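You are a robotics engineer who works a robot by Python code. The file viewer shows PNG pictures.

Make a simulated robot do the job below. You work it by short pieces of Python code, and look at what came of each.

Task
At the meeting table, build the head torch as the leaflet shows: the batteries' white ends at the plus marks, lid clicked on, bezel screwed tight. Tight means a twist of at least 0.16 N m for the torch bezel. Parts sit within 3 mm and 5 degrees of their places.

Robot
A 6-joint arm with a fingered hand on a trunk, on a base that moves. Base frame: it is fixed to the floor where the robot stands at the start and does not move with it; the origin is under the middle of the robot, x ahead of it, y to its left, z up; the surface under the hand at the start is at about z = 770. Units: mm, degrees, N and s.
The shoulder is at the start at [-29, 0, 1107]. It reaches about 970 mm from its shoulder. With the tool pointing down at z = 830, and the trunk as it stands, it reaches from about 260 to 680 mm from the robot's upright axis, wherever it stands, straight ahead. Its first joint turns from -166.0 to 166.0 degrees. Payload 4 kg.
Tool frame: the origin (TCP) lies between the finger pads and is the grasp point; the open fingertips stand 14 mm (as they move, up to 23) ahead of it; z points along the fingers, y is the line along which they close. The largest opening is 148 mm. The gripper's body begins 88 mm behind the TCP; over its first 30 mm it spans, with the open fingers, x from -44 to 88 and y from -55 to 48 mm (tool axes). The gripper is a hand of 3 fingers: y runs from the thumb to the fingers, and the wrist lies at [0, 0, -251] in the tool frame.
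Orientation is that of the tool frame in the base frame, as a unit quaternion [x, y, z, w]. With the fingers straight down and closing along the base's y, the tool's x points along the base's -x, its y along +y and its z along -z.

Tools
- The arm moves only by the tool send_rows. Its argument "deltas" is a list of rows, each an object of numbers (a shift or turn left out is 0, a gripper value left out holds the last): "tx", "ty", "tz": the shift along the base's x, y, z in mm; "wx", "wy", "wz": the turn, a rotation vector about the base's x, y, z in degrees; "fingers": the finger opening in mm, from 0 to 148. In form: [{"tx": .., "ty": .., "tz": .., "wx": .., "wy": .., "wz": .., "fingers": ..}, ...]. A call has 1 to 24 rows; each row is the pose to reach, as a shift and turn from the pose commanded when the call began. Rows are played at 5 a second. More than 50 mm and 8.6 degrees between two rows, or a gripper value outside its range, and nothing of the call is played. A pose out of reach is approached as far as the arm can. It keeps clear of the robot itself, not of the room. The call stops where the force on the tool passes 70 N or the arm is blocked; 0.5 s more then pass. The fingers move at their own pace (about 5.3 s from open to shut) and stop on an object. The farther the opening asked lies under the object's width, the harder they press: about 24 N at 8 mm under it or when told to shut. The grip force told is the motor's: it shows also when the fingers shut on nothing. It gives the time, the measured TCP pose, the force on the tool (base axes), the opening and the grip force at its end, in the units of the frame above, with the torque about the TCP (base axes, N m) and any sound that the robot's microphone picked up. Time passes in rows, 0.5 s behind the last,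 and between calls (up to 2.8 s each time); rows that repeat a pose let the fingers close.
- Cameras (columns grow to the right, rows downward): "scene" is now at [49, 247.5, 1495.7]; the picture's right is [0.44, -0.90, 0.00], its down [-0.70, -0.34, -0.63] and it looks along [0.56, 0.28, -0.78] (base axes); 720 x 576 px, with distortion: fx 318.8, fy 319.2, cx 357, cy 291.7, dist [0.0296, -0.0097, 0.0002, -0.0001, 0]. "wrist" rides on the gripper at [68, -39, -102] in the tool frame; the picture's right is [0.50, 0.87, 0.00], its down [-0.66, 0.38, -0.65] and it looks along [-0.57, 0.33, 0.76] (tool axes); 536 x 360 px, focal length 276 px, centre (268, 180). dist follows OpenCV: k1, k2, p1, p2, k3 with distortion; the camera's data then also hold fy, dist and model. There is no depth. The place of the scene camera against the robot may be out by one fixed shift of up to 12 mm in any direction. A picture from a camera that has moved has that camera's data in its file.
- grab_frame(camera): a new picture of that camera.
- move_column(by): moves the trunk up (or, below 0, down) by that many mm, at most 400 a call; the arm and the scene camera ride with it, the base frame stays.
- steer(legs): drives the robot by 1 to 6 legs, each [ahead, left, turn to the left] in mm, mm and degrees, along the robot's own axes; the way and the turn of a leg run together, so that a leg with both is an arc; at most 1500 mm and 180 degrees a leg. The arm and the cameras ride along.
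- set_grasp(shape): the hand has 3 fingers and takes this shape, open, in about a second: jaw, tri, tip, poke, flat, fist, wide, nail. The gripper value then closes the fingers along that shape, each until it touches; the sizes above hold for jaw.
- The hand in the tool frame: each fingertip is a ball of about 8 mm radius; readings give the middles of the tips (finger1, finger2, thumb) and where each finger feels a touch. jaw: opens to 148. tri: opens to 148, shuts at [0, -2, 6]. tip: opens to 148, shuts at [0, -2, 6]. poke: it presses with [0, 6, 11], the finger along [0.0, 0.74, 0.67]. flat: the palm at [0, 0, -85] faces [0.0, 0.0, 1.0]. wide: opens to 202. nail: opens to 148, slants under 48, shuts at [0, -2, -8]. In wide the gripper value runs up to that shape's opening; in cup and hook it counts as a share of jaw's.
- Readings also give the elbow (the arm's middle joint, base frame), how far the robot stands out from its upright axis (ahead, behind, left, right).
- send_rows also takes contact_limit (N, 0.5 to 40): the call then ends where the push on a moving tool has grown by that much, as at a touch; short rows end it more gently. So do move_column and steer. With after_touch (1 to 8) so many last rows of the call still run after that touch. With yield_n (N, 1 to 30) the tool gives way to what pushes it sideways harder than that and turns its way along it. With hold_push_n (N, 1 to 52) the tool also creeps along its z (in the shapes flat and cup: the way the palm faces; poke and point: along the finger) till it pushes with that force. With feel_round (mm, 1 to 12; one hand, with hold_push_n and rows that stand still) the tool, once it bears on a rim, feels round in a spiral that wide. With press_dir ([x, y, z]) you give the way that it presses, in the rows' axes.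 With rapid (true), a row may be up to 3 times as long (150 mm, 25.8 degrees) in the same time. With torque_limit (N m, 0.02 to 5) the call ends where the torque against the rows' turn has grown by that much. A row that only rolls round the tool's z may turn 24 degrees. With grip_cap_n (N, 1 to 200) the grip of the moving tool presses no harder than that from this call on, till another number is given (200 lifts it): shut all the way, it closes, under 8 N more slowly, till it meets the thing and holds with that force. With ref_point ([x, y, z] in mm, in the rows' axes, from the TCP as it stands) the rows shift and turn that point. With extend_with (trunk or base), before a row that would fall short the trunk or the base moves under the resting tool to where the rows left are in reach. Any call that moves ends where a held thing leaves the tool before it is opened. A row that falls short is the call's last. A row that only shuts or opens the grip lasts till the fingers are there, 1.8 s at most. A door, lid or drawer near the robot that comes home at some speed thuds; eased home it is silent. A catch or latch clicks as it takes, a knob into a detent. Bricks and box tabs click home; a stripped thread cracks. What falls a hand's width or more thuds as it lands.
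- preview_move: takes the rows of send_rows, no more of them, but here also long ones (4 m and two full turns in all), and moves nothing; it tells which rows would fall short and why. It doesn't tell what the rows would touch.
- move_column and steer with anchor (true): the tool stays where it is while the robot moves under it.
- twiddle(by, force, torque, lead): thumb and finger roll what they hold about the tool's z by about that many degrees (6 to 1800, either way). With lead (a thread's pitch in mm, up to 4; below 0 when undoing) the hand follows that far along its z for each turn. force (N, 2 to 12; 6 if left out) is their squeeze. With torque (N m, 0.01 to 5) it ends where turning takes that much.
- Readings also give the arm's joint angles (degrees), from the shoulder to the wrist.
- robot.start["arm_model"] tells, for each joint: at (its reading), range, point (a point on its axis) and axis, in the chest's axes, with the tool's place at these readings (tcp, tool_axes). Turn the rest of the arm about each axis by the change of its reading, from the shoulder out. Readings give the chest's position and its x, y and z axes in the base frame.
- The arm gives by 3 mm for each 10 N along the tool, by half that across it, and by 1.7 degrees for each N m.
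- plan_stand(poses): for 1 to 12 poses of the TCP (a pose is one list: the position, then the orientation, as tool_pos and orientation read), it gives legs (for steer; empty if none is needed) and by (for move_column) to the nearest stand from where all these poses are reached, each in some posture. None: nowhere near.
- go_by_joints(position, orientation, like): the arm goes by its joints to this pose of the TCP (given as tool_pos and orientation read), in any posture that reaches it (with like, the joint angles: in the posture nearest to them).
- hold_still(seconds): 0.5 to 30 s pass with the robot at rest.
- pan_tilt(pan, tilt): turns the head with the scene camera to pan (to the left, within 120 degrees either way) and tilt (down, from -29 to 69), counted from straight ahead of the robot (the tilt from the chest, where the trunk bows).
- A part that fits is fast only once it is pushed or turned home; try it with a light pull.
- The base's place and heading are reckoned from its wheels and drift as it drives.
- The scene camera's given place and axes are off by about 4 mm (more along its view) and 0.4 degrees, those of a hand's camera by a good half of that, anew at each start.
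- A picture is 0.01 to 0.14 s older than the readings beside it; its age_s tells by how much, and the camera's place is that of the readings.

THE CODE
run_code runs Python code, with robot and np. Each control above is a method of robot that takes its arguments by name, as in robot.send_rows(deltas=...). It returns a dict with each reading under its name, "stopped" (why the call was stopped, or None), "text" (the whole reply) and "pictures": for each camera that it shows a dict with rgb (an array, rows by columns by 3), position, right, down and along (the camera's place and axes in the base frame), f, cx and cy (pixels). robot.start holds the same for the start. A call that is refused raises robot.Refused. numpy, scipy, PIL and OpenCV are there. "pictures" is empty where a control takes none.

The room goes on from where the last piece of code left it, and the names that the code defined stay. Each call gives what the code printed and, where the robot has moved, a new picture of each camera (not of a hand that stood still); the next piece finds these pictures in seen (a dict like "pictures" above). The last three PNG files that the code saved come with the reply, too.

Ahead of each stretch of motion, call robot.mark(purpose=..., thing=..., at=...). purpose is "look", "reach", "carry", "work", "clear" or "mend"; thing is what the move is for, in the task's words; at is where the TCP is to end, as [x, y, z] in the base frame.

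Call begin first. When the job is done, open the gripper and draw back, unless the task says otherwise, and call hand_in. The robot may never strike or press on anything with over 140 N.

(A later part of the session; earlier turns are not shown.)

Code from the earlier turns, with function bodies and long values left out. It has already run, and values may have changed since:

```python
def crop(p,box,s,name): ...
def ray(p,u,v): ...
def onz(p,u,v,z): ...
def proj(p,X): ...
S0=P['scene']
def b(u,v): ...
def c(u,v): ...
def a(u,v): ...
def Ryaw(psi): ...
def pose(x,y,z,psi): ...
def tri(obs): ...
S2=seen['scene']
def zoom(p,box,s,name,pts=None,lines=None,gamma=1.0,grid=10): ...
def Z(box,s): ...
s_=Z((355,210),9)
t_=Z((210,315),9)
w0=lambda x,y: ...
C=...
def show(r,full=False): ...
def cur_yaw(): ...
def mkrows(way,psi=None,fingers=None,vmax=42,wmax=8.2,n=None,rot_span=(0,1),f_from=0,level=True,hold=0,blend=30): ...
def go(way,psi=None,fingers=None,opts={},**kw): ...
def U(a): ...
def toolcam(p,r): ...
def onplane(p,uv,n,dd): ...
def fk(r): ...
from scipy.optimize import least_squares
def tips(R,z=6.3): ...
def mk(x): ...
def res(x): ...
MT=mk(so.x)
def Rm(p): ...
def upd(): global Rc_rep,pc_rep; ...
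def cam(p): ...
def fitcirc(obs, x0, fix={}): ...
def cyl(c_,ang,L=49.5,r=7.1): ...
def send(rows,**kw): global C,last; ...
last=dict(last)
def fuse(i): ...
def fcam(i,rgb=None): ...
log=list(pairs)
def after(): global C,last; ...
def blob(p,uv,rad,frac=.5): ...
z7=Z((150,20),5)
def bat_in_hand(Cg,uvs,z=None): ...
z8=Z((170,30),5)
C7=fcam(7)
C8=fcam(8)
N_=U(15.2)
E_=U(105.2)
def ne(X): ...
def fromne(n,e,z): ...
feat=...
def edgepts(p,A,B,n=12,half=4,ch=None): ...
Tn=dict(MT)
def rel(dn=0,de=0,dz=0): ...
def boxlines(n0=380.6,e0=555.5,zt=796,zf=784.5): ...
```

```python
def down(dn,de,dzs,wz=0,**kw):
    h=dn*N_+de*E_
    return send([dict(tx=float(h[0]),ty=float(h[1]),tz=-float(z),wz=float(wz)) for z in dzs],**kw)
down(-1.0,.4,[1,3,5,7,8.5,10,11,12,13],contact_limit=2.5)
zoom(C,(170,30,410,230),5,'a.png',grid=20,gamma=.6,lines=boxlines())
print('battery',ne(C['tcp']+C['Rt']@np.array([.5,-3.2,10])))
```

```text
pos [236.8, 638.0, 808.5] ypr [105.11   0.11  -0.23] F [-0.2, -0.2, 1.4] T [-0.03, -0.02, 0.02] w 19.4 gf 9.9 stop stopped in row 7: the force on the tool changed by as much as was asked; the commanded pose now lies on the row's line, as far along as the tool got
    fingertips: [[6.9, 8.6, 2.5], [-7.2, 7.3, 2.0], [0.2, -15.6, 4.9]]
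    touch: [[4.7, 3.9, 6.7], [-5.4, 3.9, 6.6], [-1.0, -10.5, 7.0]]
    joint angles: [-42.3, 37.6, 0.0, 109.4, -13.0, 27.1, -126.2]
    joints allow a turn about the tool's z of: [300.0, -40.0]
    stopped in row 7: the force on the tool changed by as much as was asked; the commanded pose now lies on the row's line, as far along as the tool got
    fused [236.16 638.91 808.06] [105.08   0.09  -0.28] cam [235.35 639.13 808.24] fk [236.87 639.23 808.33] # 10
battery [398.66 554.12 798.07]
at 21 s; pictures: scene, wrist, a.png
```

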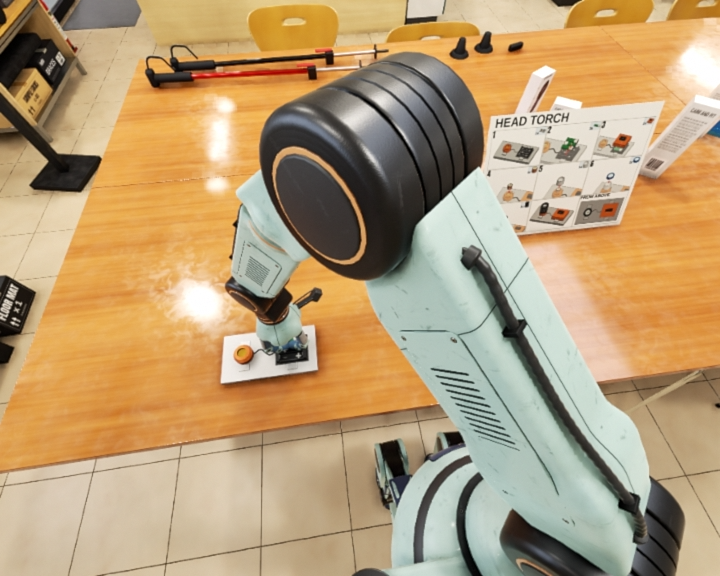

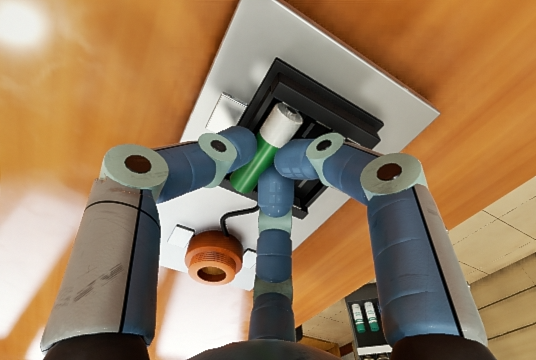

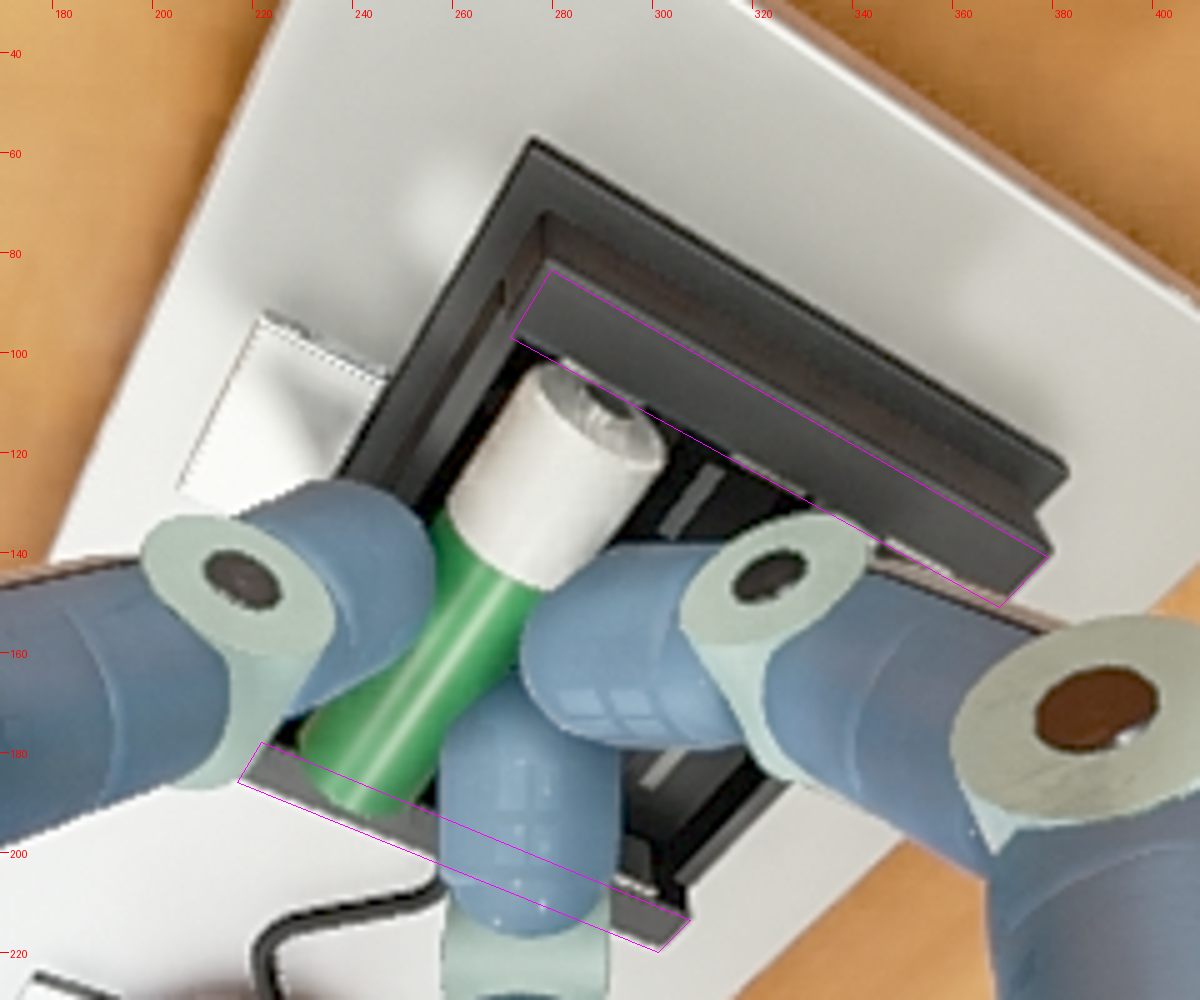

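```python
down(-.2,1.1,[0,0.5,1.5,2.5,3.5,4.5,5.5,6.5],contact_limit=3)
zoom(C,(170,30,410,230),5,'a.png',grid=20,gamma=.6,lines=boxlines(380.5,554.9))
print('battery',ne(C['tcp']+C['Rt']@np.array([.5,-3.2,10])))
```

```text
pos [236.6, 638.0, 808.5] ypr [105.11   0.11  -0.23] F [-0.9, 0.1, 1.2] T [0.01, -0.05, 0.0] w 19.4 gf 10.1 stop stopped in row 4: the force on the tool changed by as much as was asked; the commanded pose now lies on the row's line, as far along as the tool got
    fingertips: [[6.9, 8.6, 2.5], [-7.2, 7.3, 2.0], [0.2, -15.6, 4.9]]
    touch: [[5.6, 3.9, 6.5], [-4.8, 3.6, 6.9], [0.5, -9.9, 7.2]]
    joint angles: [-42.4, 37.6, 0.0, 109.5, -13.0, 27.1, -126.1]
    joints allow a turn about the tool's z of: [300.0, -40.0]
    stopped in row 4: the force on the tool changed by as much as was asked; the commanded pose now lies on the row's line, as far along as the tool got
    fused [235.57 638.68 808.05] [105.09   0.09  -0.27] cam [235.26 639.01 808.34] fk [235.61 638.97 808.07] # 11
battery [398.03 554.05 798.06]
at 22 s; pictures: scene, wrist, a.png
```

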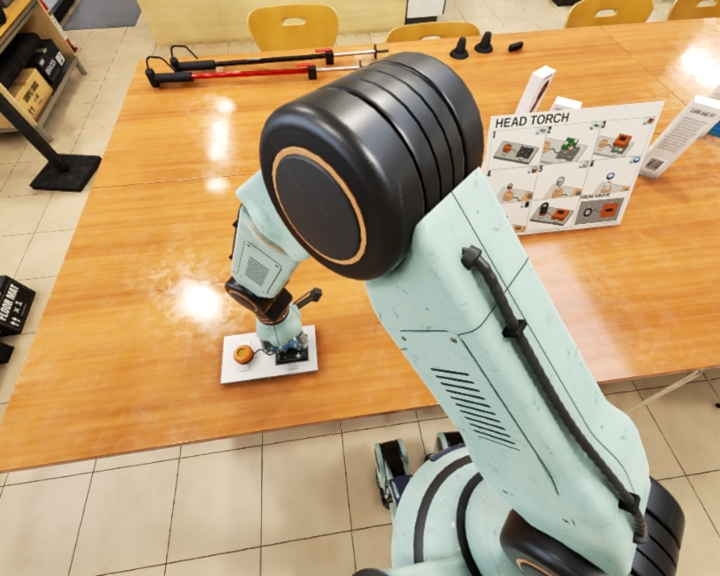

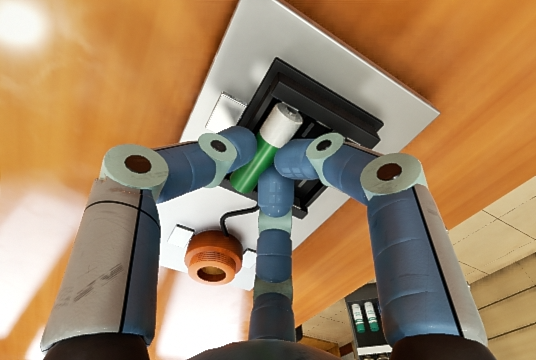

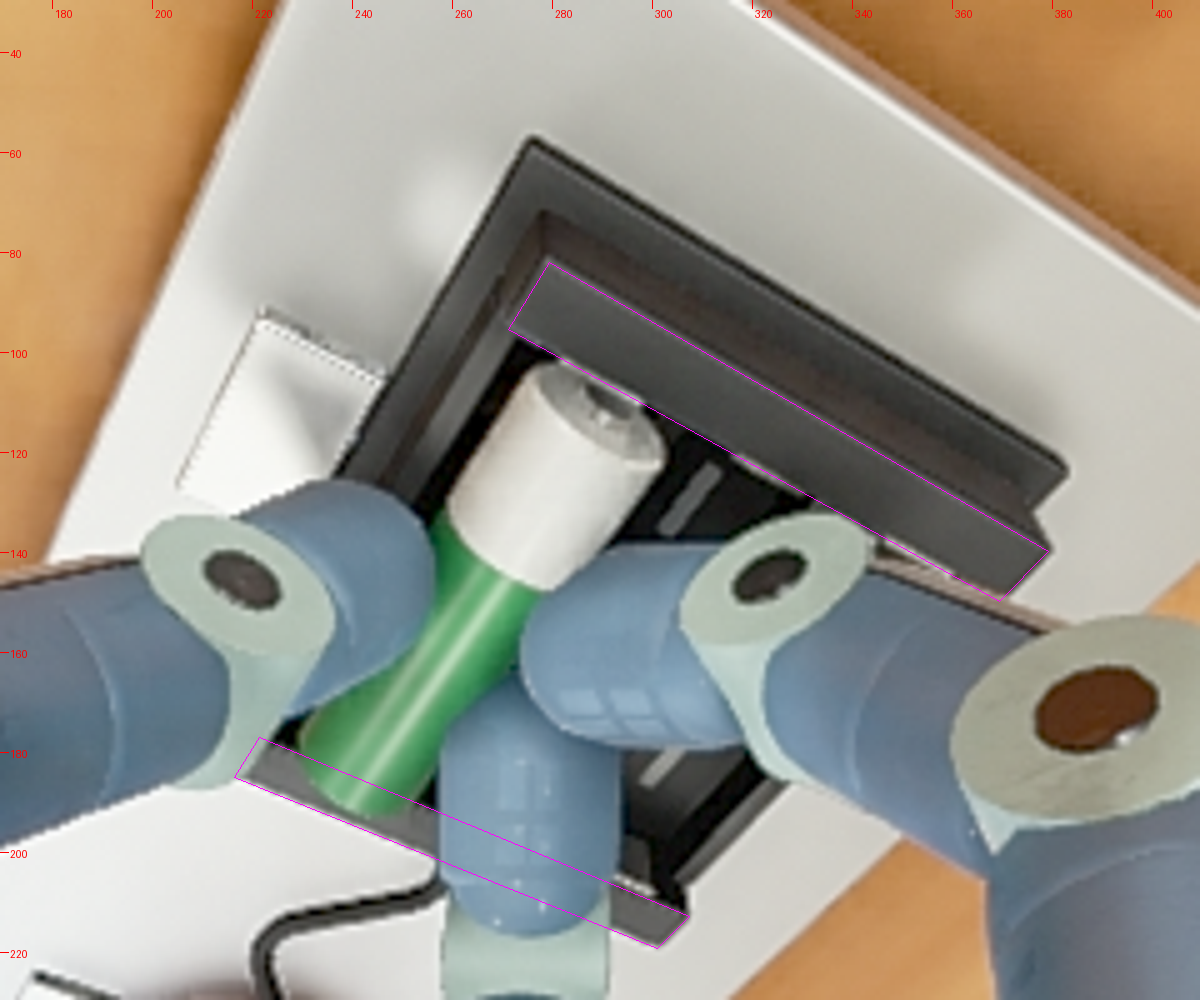

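```python
robot.mark(purpose='work',thing='press the first battery into its slot',at=[236,639,802])
send([dict(tz=0)]*5,hold_push_n=6)
zoom(C,(170,30,410,230),5,'a.png',grid=20,gamma=.6,lines=boxlines(380.5,554.9))
print('battery',ne(C['tcp']+C['Rt']@np.array([.5,-3.2,10])))
```

```text
pos [236.3, 638.2, 808.3] ypr [104.95  -0.19  -0.43] F [3.3, -1.2, 4.7] T [0.01, -0.08, -0.05] w 19.4 gf 9.5 stop None
    mean force: [2.75, -0.94, 4.05]
    fingertips: [[6.9, 8.6, 2.5], [-7.2, 7.3, 2.0], [0.2, -15.6, 4.9]]
    touch: [[4.9, 3.8, 7.2], [-5.8, 3.9, 6.8], [0.6, -11.7, 7.7]]
    joint angles: [-42.5, 37.6, 0.0, 109.5, -13.2, 26.9, -125.7]
    joints allow a turn about the tool's z of: [300.0, -40.0]
    fused [235.64 639.14 807.97] [104.98  -0.07  -0.41] cam [235.5  639.14 807.75] fk [235.65 639.93 808.26] # 12
battery [398.24 554.49 797.99]
at 23 s; pictures: scene, wrist, a.png
```

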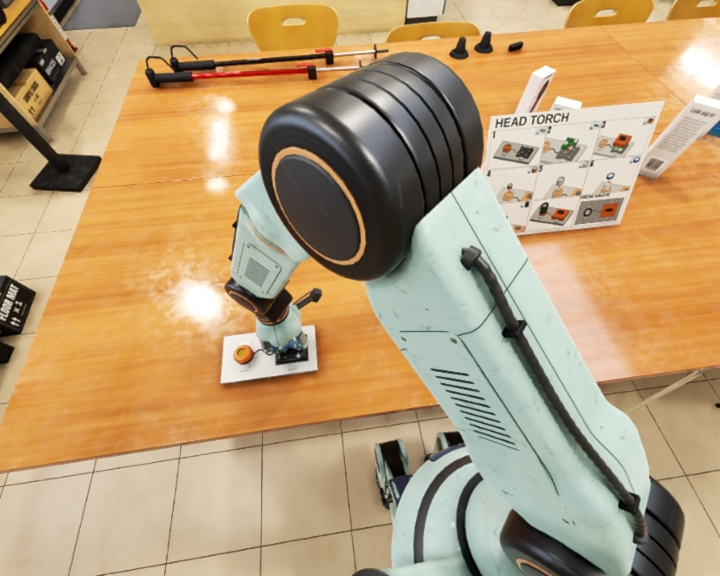

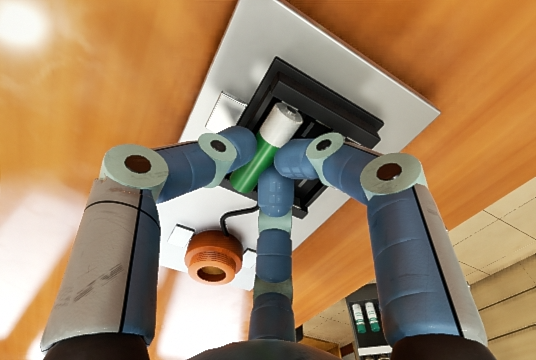

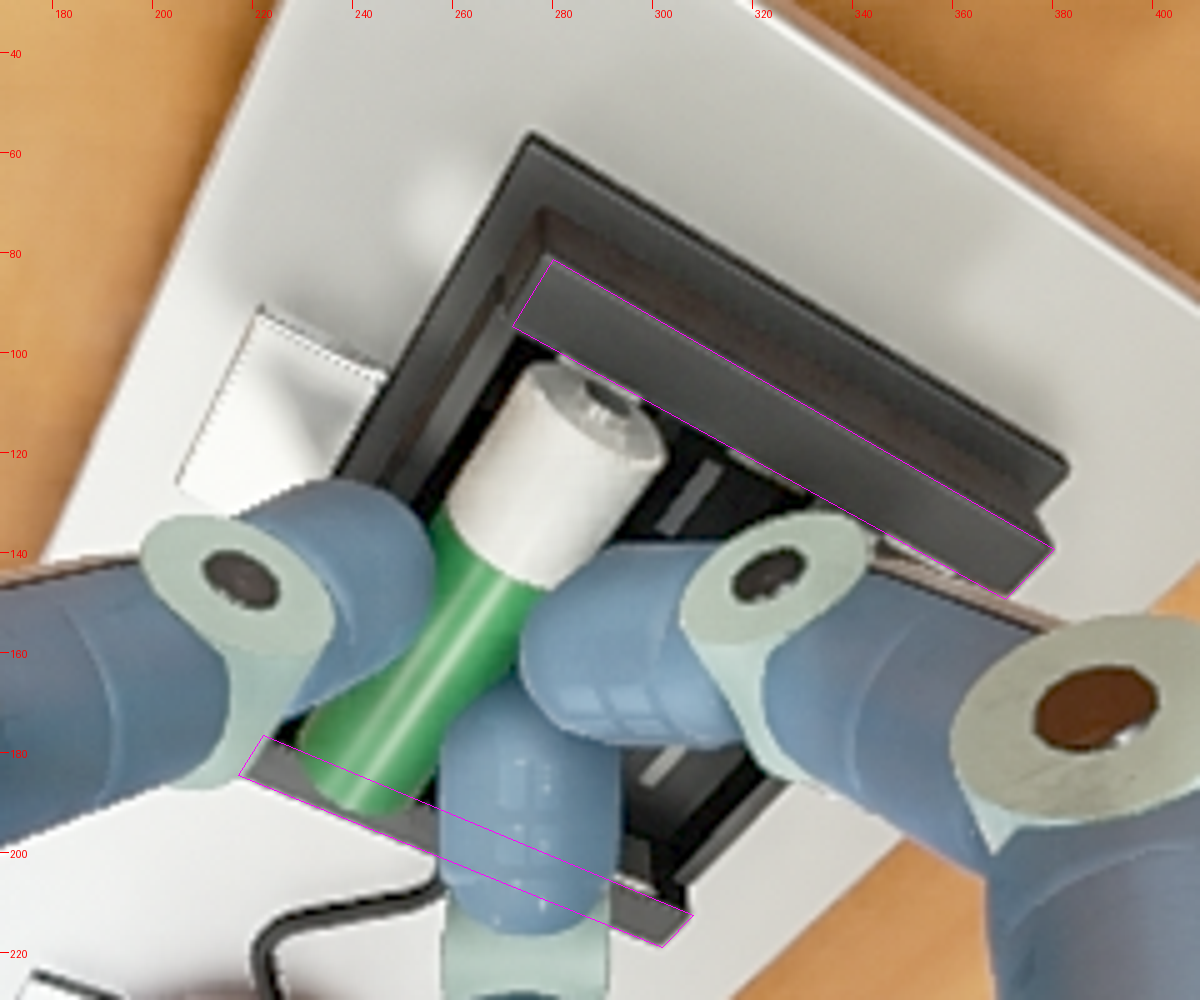

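```python
C7=fcam(7)
for z in (777,780,783,786):
    a1=np.array([ne(onz(C7,*q,z)) for q in edgepts(C7,(295,5),(402,80),ch=2)]);a2=np.array([ne(onz(C7,*q,z)) for q in edgepts(C7,(205,237),(246,250),ch=2)])
    print(z,a2[:,1].mean()-a1[:,1].mean(),a2[:,1].std())
def avg(camera='wrist',n=4):
    return np.mean([robot.grab_frame(camera=camera)['pictures'][camera]['rgb'].astype(float) for i in range(n)],0).round().astype(np.uint8)
C12=fcam(12,avg())
zoom(C12,(230,50,350,150),11,'a.png',gamma=.5)
zoom(C12,(205,150,335,230),10,'b.png',gamma=.5)
zoom(C7,(225,30,365,145),9,'c.png',gamma=.5)
```

```text
777 212.85200649003792 1.5615848420654983
780 209.17540343947985 1.5346115112112642
783 205.49880038892167 1.5076381803570336
786 201.82219733836354 1.4806648495028325
at 23 s; pictures: a.png, b.png, c.png
```

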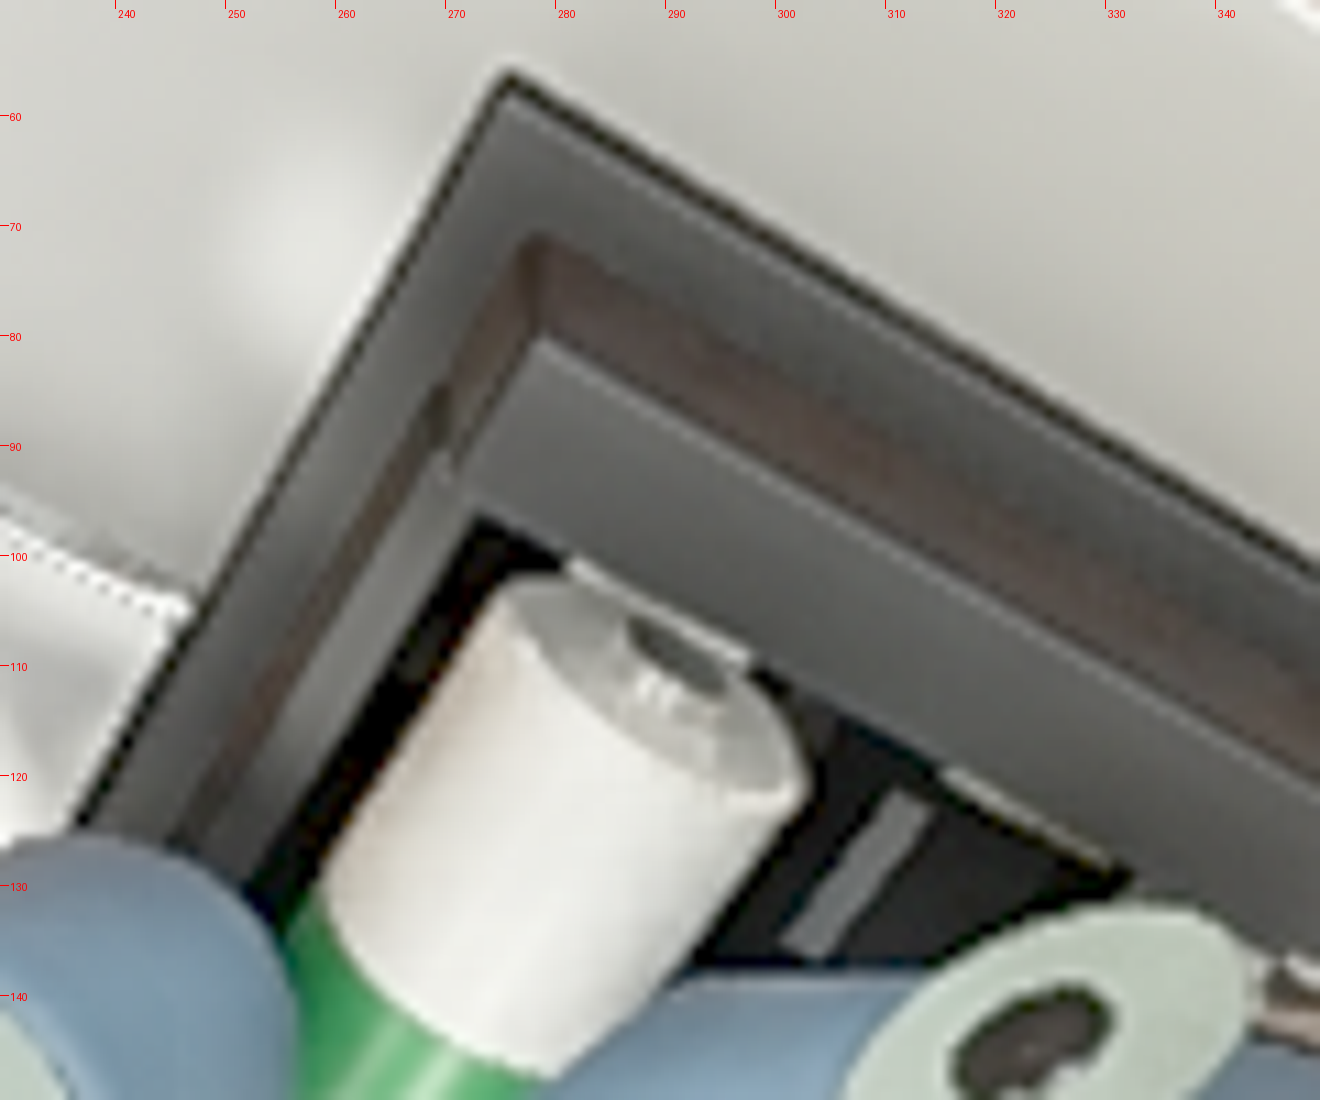

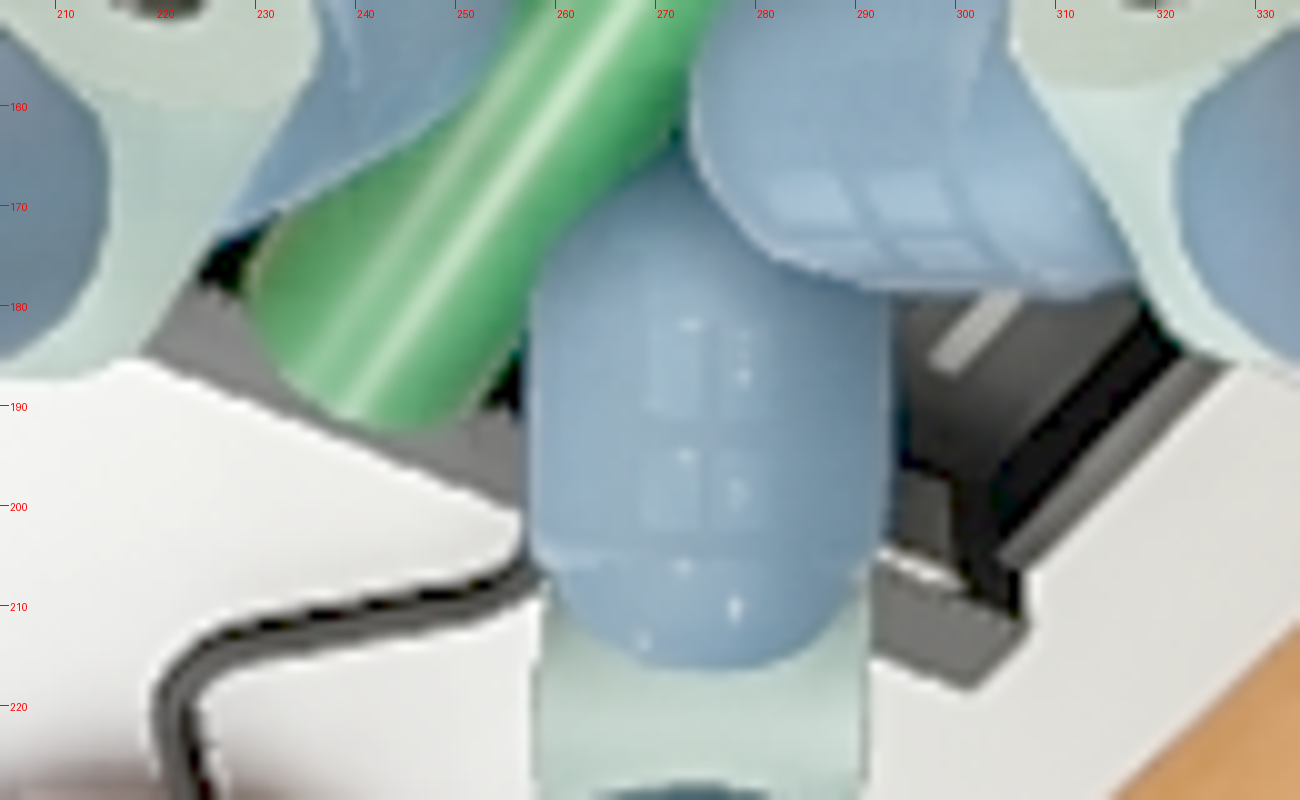

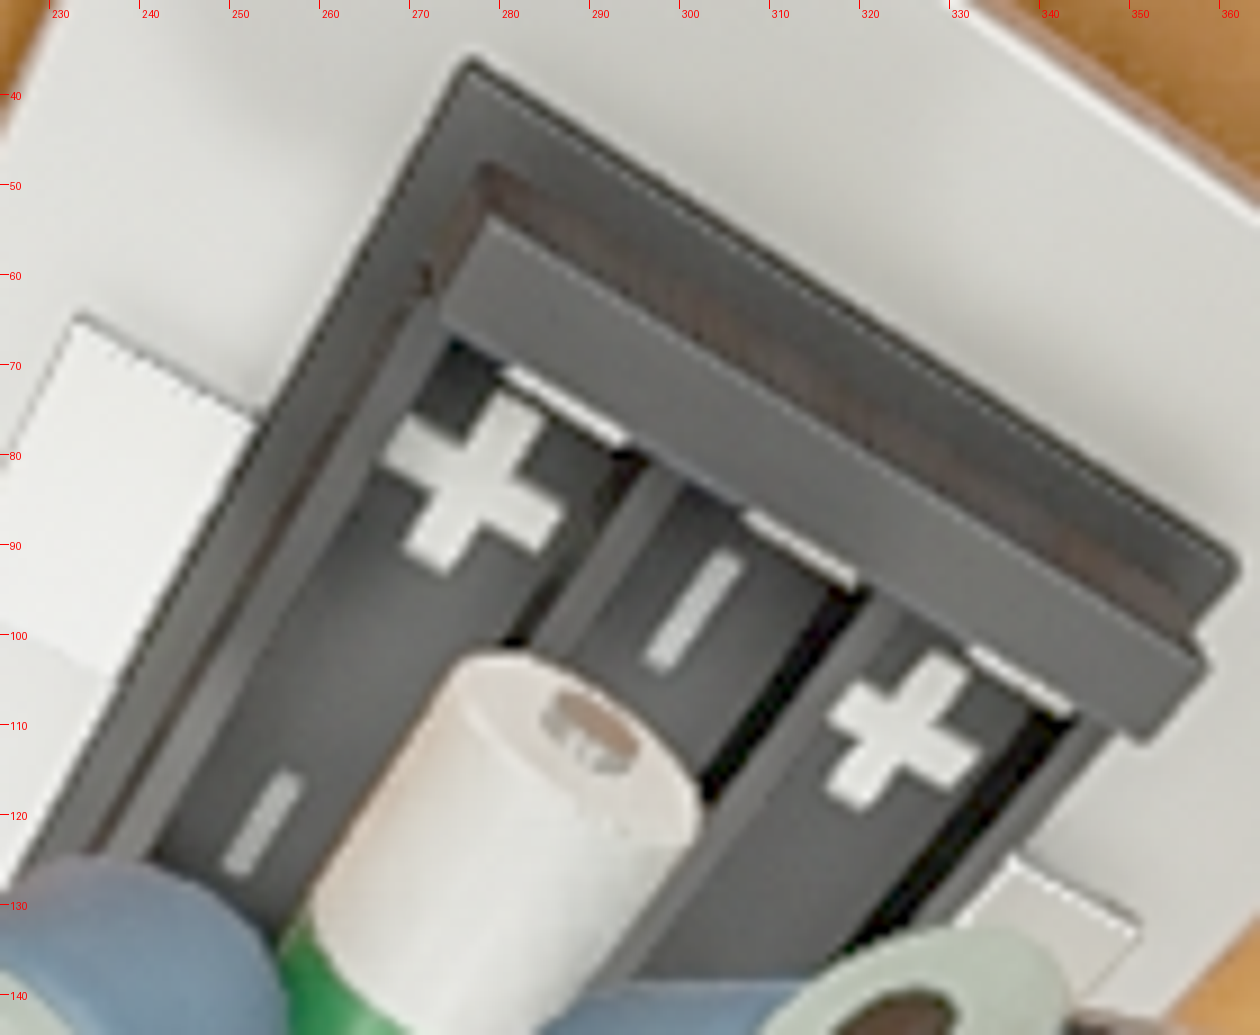

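```python
send([dict(tz=0)]*4,hold_push_n=12,feel_round=2)
zoom(C,(170,30,410,230),5,'a.png',grid=20,gamma=.6,lines=boxlines(380.5,554.9))
print('battery',ne(C['tcp']+C['Rt']@np.array([.5,-3.2,10])))
```

```text
pos [237.2, 638.3, 808.6] ypr [105.11  -0.05  -0.25] F [-0.4, 0.8, 4.0] T [-0.02, -0.04, 0.02] w 15.7 gf 5.3 stop None
    mean force: [1.53, -0.12, 4.73]
    fingertips: [[8.2, 7.8, 2.6], [-8.2, 7.3, 3.2], [-0.3, -13.0, 4.9]]
    touch: [[7.7, 2.0, 11.9], [-8.1, 2.1, 11.7], [0.1, -9.3, 9.2]]
    joint angles: [-42.3, 37.4, 0.0, 109.4, -12.8, 27.2, -126.4]
    joints allow a turn about the tool's z of: [300.0, -40.0]
    the tool went since the first touch: [0.9, -0.2, 2.0]
    fused [236.72 639.   809.06] [105.17  -0.07  -0.23] cam [236.24 639.09 808.64] fk [236.96 639.75 809.99] # 13
battery [399.22 554.09 799.07]
at 40 s; pictures: scene, wrist, a.png
```

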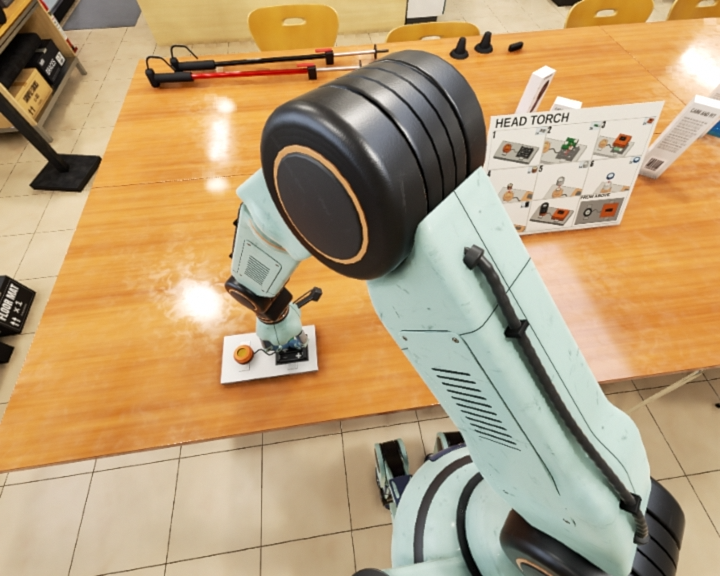

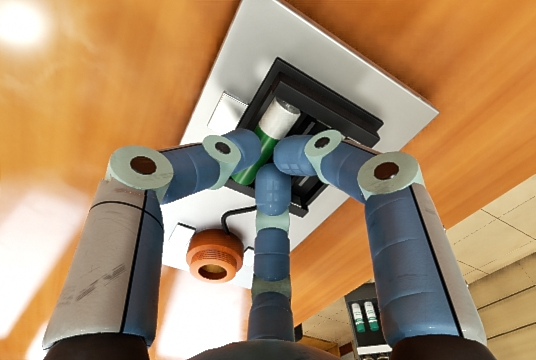

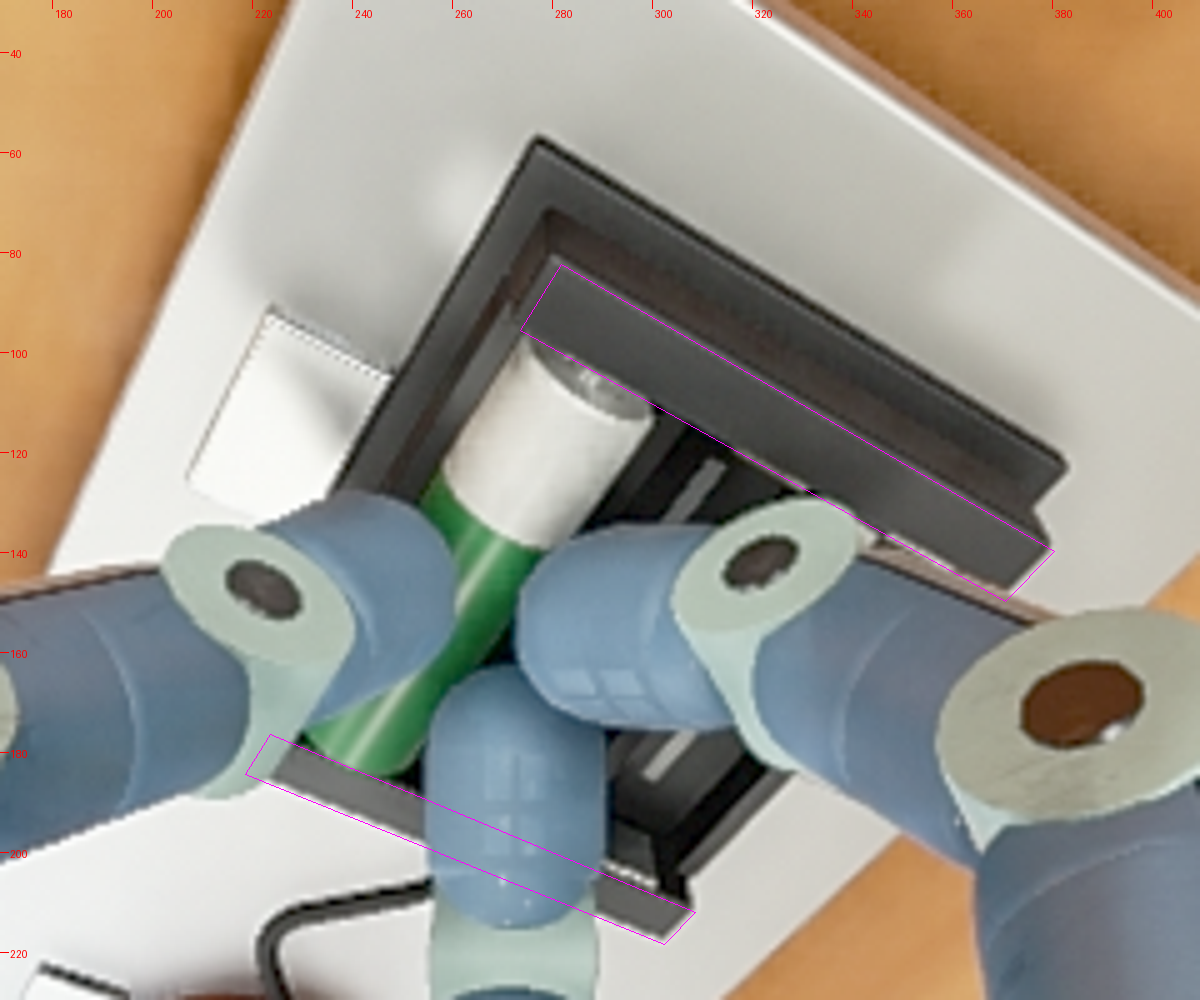

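```python
C13=fcam(13,avg())
def fitring(p,uvs,x0,r=7.25,fix={}):
    # ring in a plane e=const ; x=(n,e,z)
    def res(x):
        o=[]
        for uv in uvs:
            X=ne(onplane(p,uv,E_,x[1]));o.append(np.hypot(X[0]-x[0],X[2]-x[2])-r)
        return np.r_[o,[(x[k]-v)*100 for k,v in fix.items()]]
    s=least_squares(res,x0);return s.x,s.fun.std()
zoom(C13,(210,70,330,210),8,'a.png',gamma=.6,lines=cyl(fromne(398.6,555,792.5),105.2,47.7,7.25))
zoom(C13,(210,70,330,210),8,'b.png',gamma=.6)
```

```text
at 40 s; pictures: a.png, b.png
```

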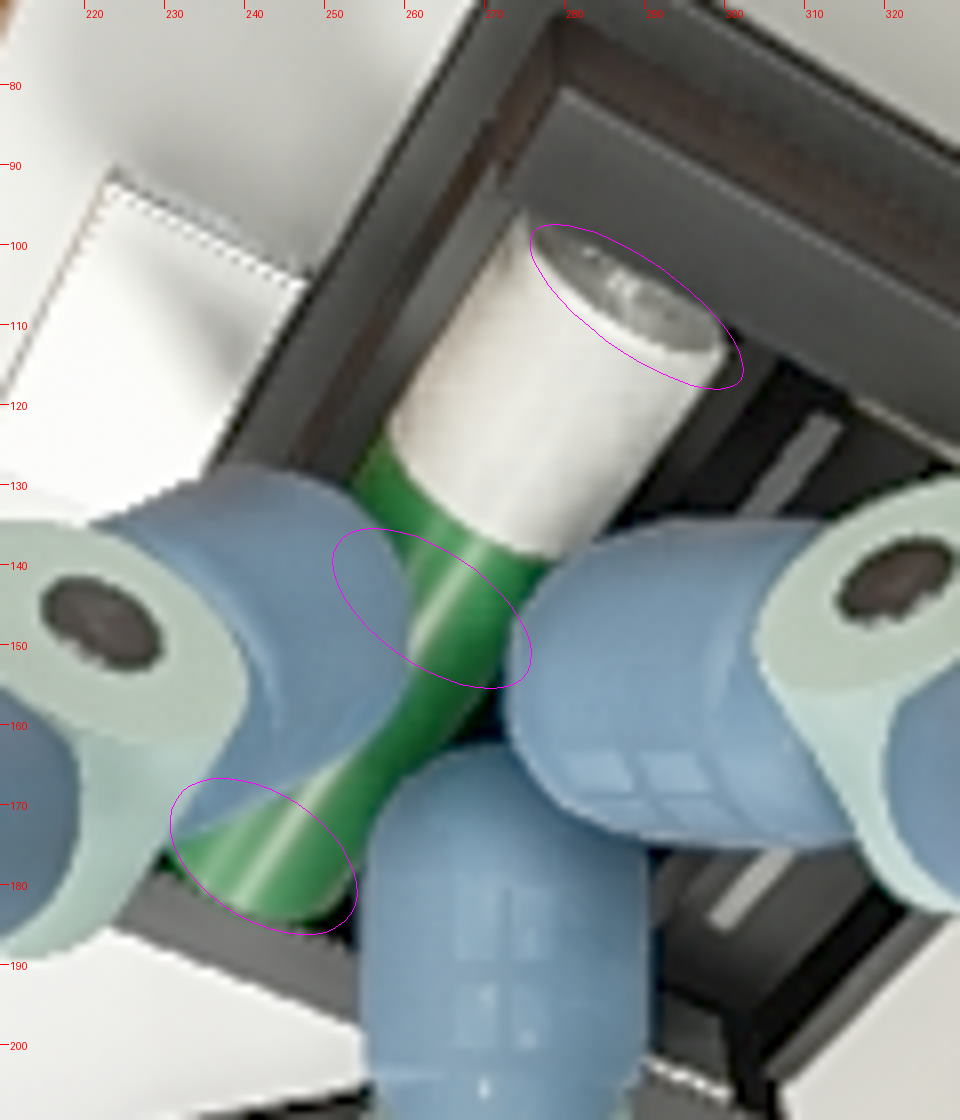

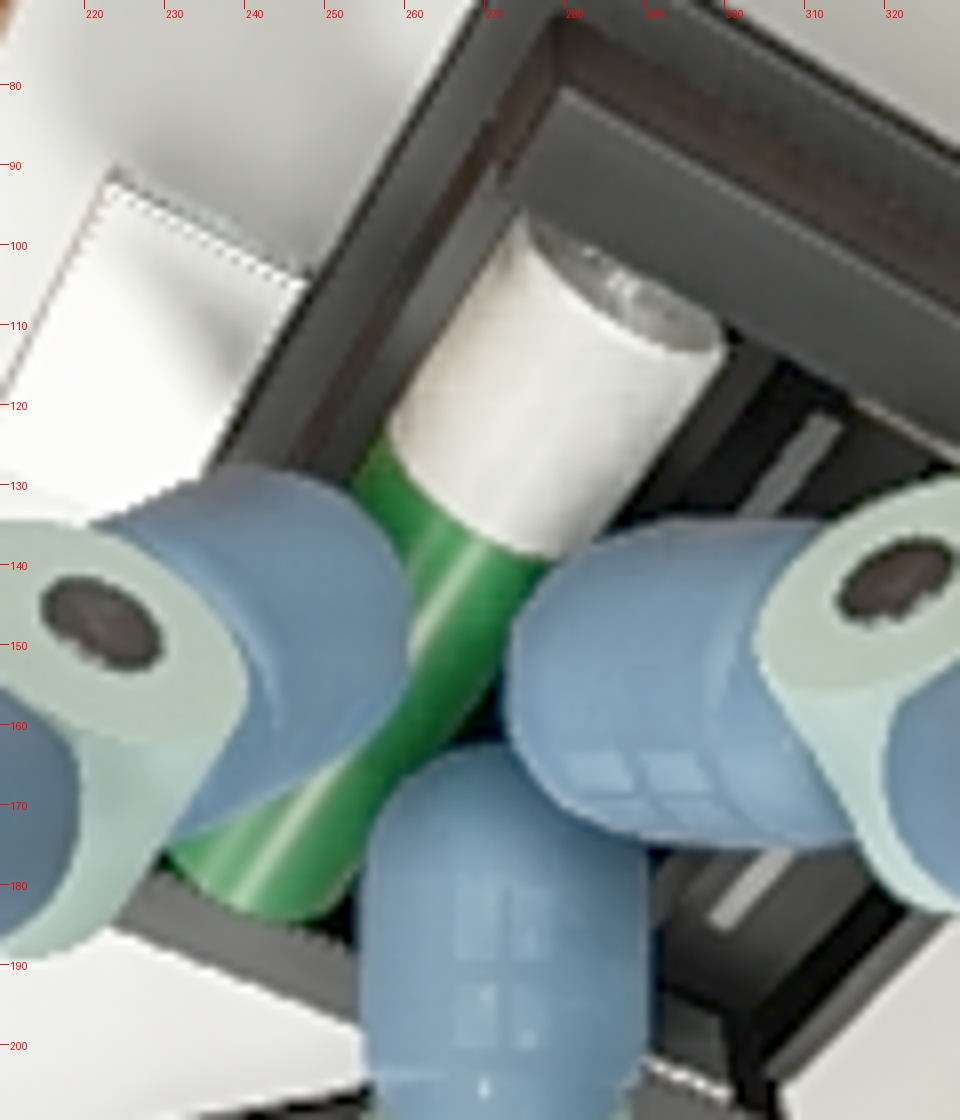

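```python
robot.mark(purpose='clear',thing='first battery',at=[237,639,850])
send([dict(tz=1.5,fingers=24),dict(tz=5,fingers=28),dict(tz=15,fingers=44),dict(tz=30),dict(tz=41)])
C14=fcam(len(log)-1,avg())
zoom(C14,(170,20,390,250),5,'a.png',gamma=.6)
```

```text
pos [236.7, 638.5, 849.6] ypr [105.11  -0.05  -0.25] F [0.2, -0.5, -0.2] T [0.01, 0.04, -0.01] w 45.6 gf 0.0 stop None
    fingertips: [[25.9, 15.2, 5.4], [-25.4, 15.1, 6.1], [0.4, -30.5, 4.9]]
    joint angles: [-42.8, 32.5, 0.0, 109.9, -11.3, 31.7, -127.7]
    joints allow a turn about the tool's z of: [300.0, -40.0]
    fused [236.92 638.73 849.02] [105.03  -0.01  -0.27] cam [238.06 638.98 848.88] fk [236.61 639.16 849.21] # 14
at 41 s; pictures: scene, wrist, a.png
```

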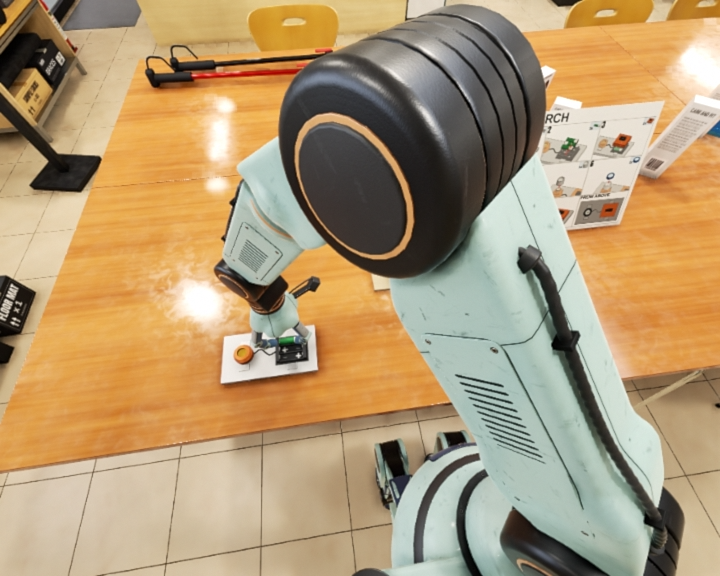

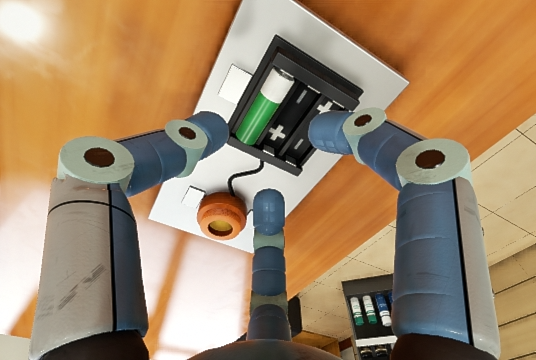

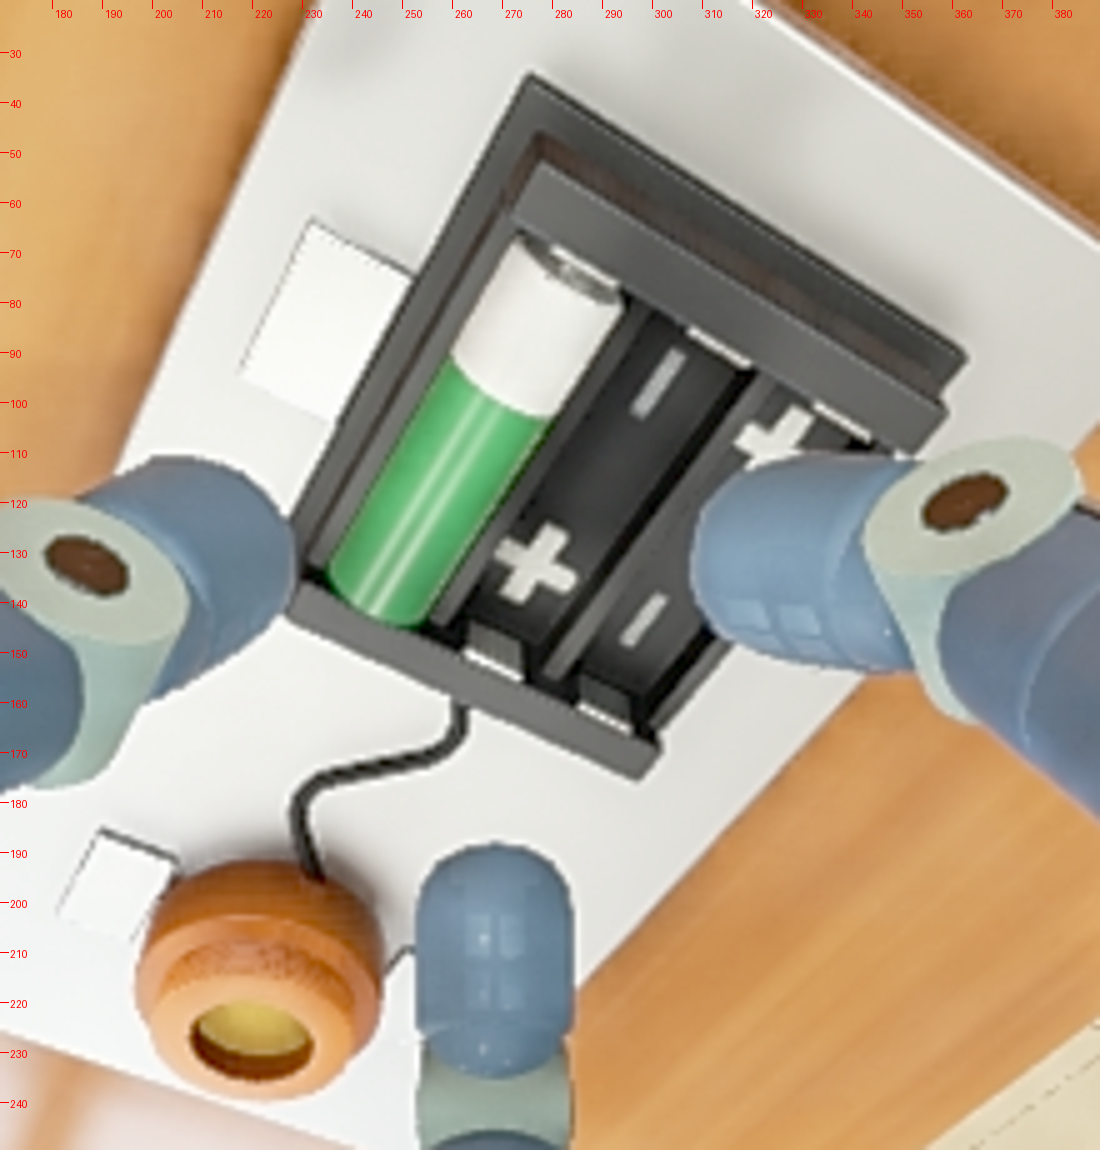

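```python
z14=Z((170,20),5)
def bat_edges(p,c_,ang,sb=7.9,L=47.7,r=7.25,half=3):
    # ang: direction of white end. returns per-ring measured pixels along upper arcs and side silhouettes
    u=U(ang);v=U(ang+90);k=np.array([0,0,1.]);out=[]
    cc=p['position']-c_;a0=np.arctan2(cc@k,cc@v)
    for s,ch in((L/2,None),(sb,0),(-L/2,1)):
        pts=[]
        for t in a0+np.radians([-40,-20,0,20,40]):
            q=[proj(p,c_+s*u+r*(np.cos(tt)*v+np.sin(tt)*k))[0] for tt in(t-.02,t+.02)]
            pts.append(edgepts(p,q[0],q[1],n=1,half=half,ch=ch)[0])
        out.append(np.array(pts))
    return out
def oncyl(p,uv,c_,ang,r=7.25):
    u=U(ang);d=ray(p,*uv);o=p['position']-c_;dp=d-u*(d@u);op=o-u*(o@u)
    A=dp@dp;B=2*dp@op;Cc=op@op-r*r;t=(-B-np.sqrt(max(B*B-4*A*Cc,0)))/2/A;return (o+t*d)@u
P4=fcam(4);c4=np.array([520.34,463.42,784.85])
for E in bat_edges(P4,c4,164): print([round(oncyl(P4,q,c4,164),2) for q in E])
for z in(790,793,796):
    c_=fromne(399.5+(z-793)*.23,554.3-(z-793)*.44,z);print(z)
    for E in bat_edges(C14,c_,285.2): print([round(oncyl(C14,q,c_,285.2),2) for q in E])
for z in (784,786,788):
    print(z,[ne(onz(C14,*z14(*q),z)) for q in [(660,382),(535,563),(643,620)]])
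for z in (794,796,798):
    X=np.array([ne(onz(C14,*z14(*q),z)) for q in [(543,161),(950,412),(641,781),(285,616)]]);print(z,X.mean(0),X.ravel())
for z in (783,786):
    X=np.array([ne(onz(C14,*z14(*q),z)) for q in [(529,76),(968,358),(539,131)]]);print(z,X.ravel())
```

```text
[np.float64(24.89), np.float64(24.53), np.float64(24.91), np.float64(24.95), np.float64(24.85)]
[np.float64(9.2), np.float64(9.03), np.float64(7.32), np.float64(9.0), np.float64(9.16)]
[np.float64(-22.63), np.float64(-22.52), np.float64(-22.85), np.float64(-22.33), np.float64(-22.17)]
790
[np.float64(24.73), np.float64(24.76), np.float64(24.89), np.float64(25.01), np.float64(25.08)]
[np.float64(9.19), np.float64(9.27), np.float64(9.31), np.float64(9.35), np.float64(9.4)]
[np.float64(-24.98), np.float64(-24.65), np.float64(-24.52), np.float64(-24.23), np.float64(-23.91)]
793
[np.float64(24.31), np.float64(24.34), np.float64(24.46), np.float64(24.63), np.float64(24.74)]
[np.float64(9.1), np.float64(9.18), np.float64(9.24), np.float64(9.29), np.float64(9.36)]
[np.float64(-24.37), np.float64(-24.1), np.float64(-23.98), np.float64(-23.69), np.float64(-23.36)]
796
[np.float64(23.9), np.float64(23.91), np.float64(24.02), np.float64(24.18), np.float64(24.37)]
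[np.float64(8.96), np.float64(9.08), np.float64(9.14), np.float64(9.24), np.float64(9.31)]
[np.float64(-23.8), np.float64(-23.56), np.float64(-23.45), np.float64(-23.17), np.float64(-22.86)]
784 [array([381.13, 538.98, 784.  ]), array([381.25, 569.27, 784.  ]), array([363.09, 569.58, 784.  ])]
786 [array([381.79, 538.34, 786.  ]), array([381.9 , 568.26, 786.  ]), array([363.97, 568.57, 786.  ])]
788 [array([382.44, 537.69, 788.  ]), array([382.55, 567.25, 788.  ]), array([364.84, 567.56, 788.  ])]
794 [380.65 554.77 794.  ] [409.19 521.57 794.   352.17 521.53 794.   351.96 588.05 794.   409.29 587.94 794.  ]
796 [381.36 553.89 796.  ] [409.53 521.11 796.   353.24 521.07 796.   353.03 586.74 796.   409.63 586.63 796.  ]
798 [382.06 553.   798.  ] [409.87 520.65 798.   354.31 520.61 798.   354.1  585.42 798.   409.97 585.31 798.  ]
783 [413.25 517.34 783.   349.26 517.51 783.   409.38 521.62 783.  ]
786 [413.65 516.77 786.   350.81 516.94 786.   409.85 520.97 786.  ]
at 41 s; pictures: none, as the robot has not moved
```

```python
robot.mark(purpose='reach',thing='second battery',at=[627.3,286.6,794])
p=np.array(last['tool_pos'])
rows=mkrows([[430,465,880],[600,310,865],[627.3,286.6,822]],25,46,vmax=40)
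print(robot.preview_move(deltas=rows)['text'])
send(rows,grip_cap_n=10)
zoom(C,(150,20,390,220),5,'a.png',grid=20)
```

```text
every row is in reach
fingertips at the last pose, as now bent (base frame): [[597.0, 289.0, 817.0], [644.0, 311.0, 817.0], [640.0, 259.0, 817.0]]
pos [625.9, 285.7, 820.6] ypr [24.96 -0.3   0.29] F [-0.2, 0.5, -0.3] T [0.01, 0.01, -0.03] w 46.8 gf 0.1 stop None
    fingertips: [[26.8, 15.5, 5.8], [-27.5, 15.2, 5.7], [0.4, -30.5, 4.9]]
    joint angles: [11.0, 53.2, 0.0, 66.0, 2.6, 52.4, -112.1]
    joints allow a turn about the tool's z of: [280.0, -60.0]
    fused [625.44 285.58 820.08] [24.97 -0.28  0.25] cam [625.47 285.36 819.71] fk [625.2  286.28 820.79] # 15
at 45 s; pictures: scene, wrist, a.png
```

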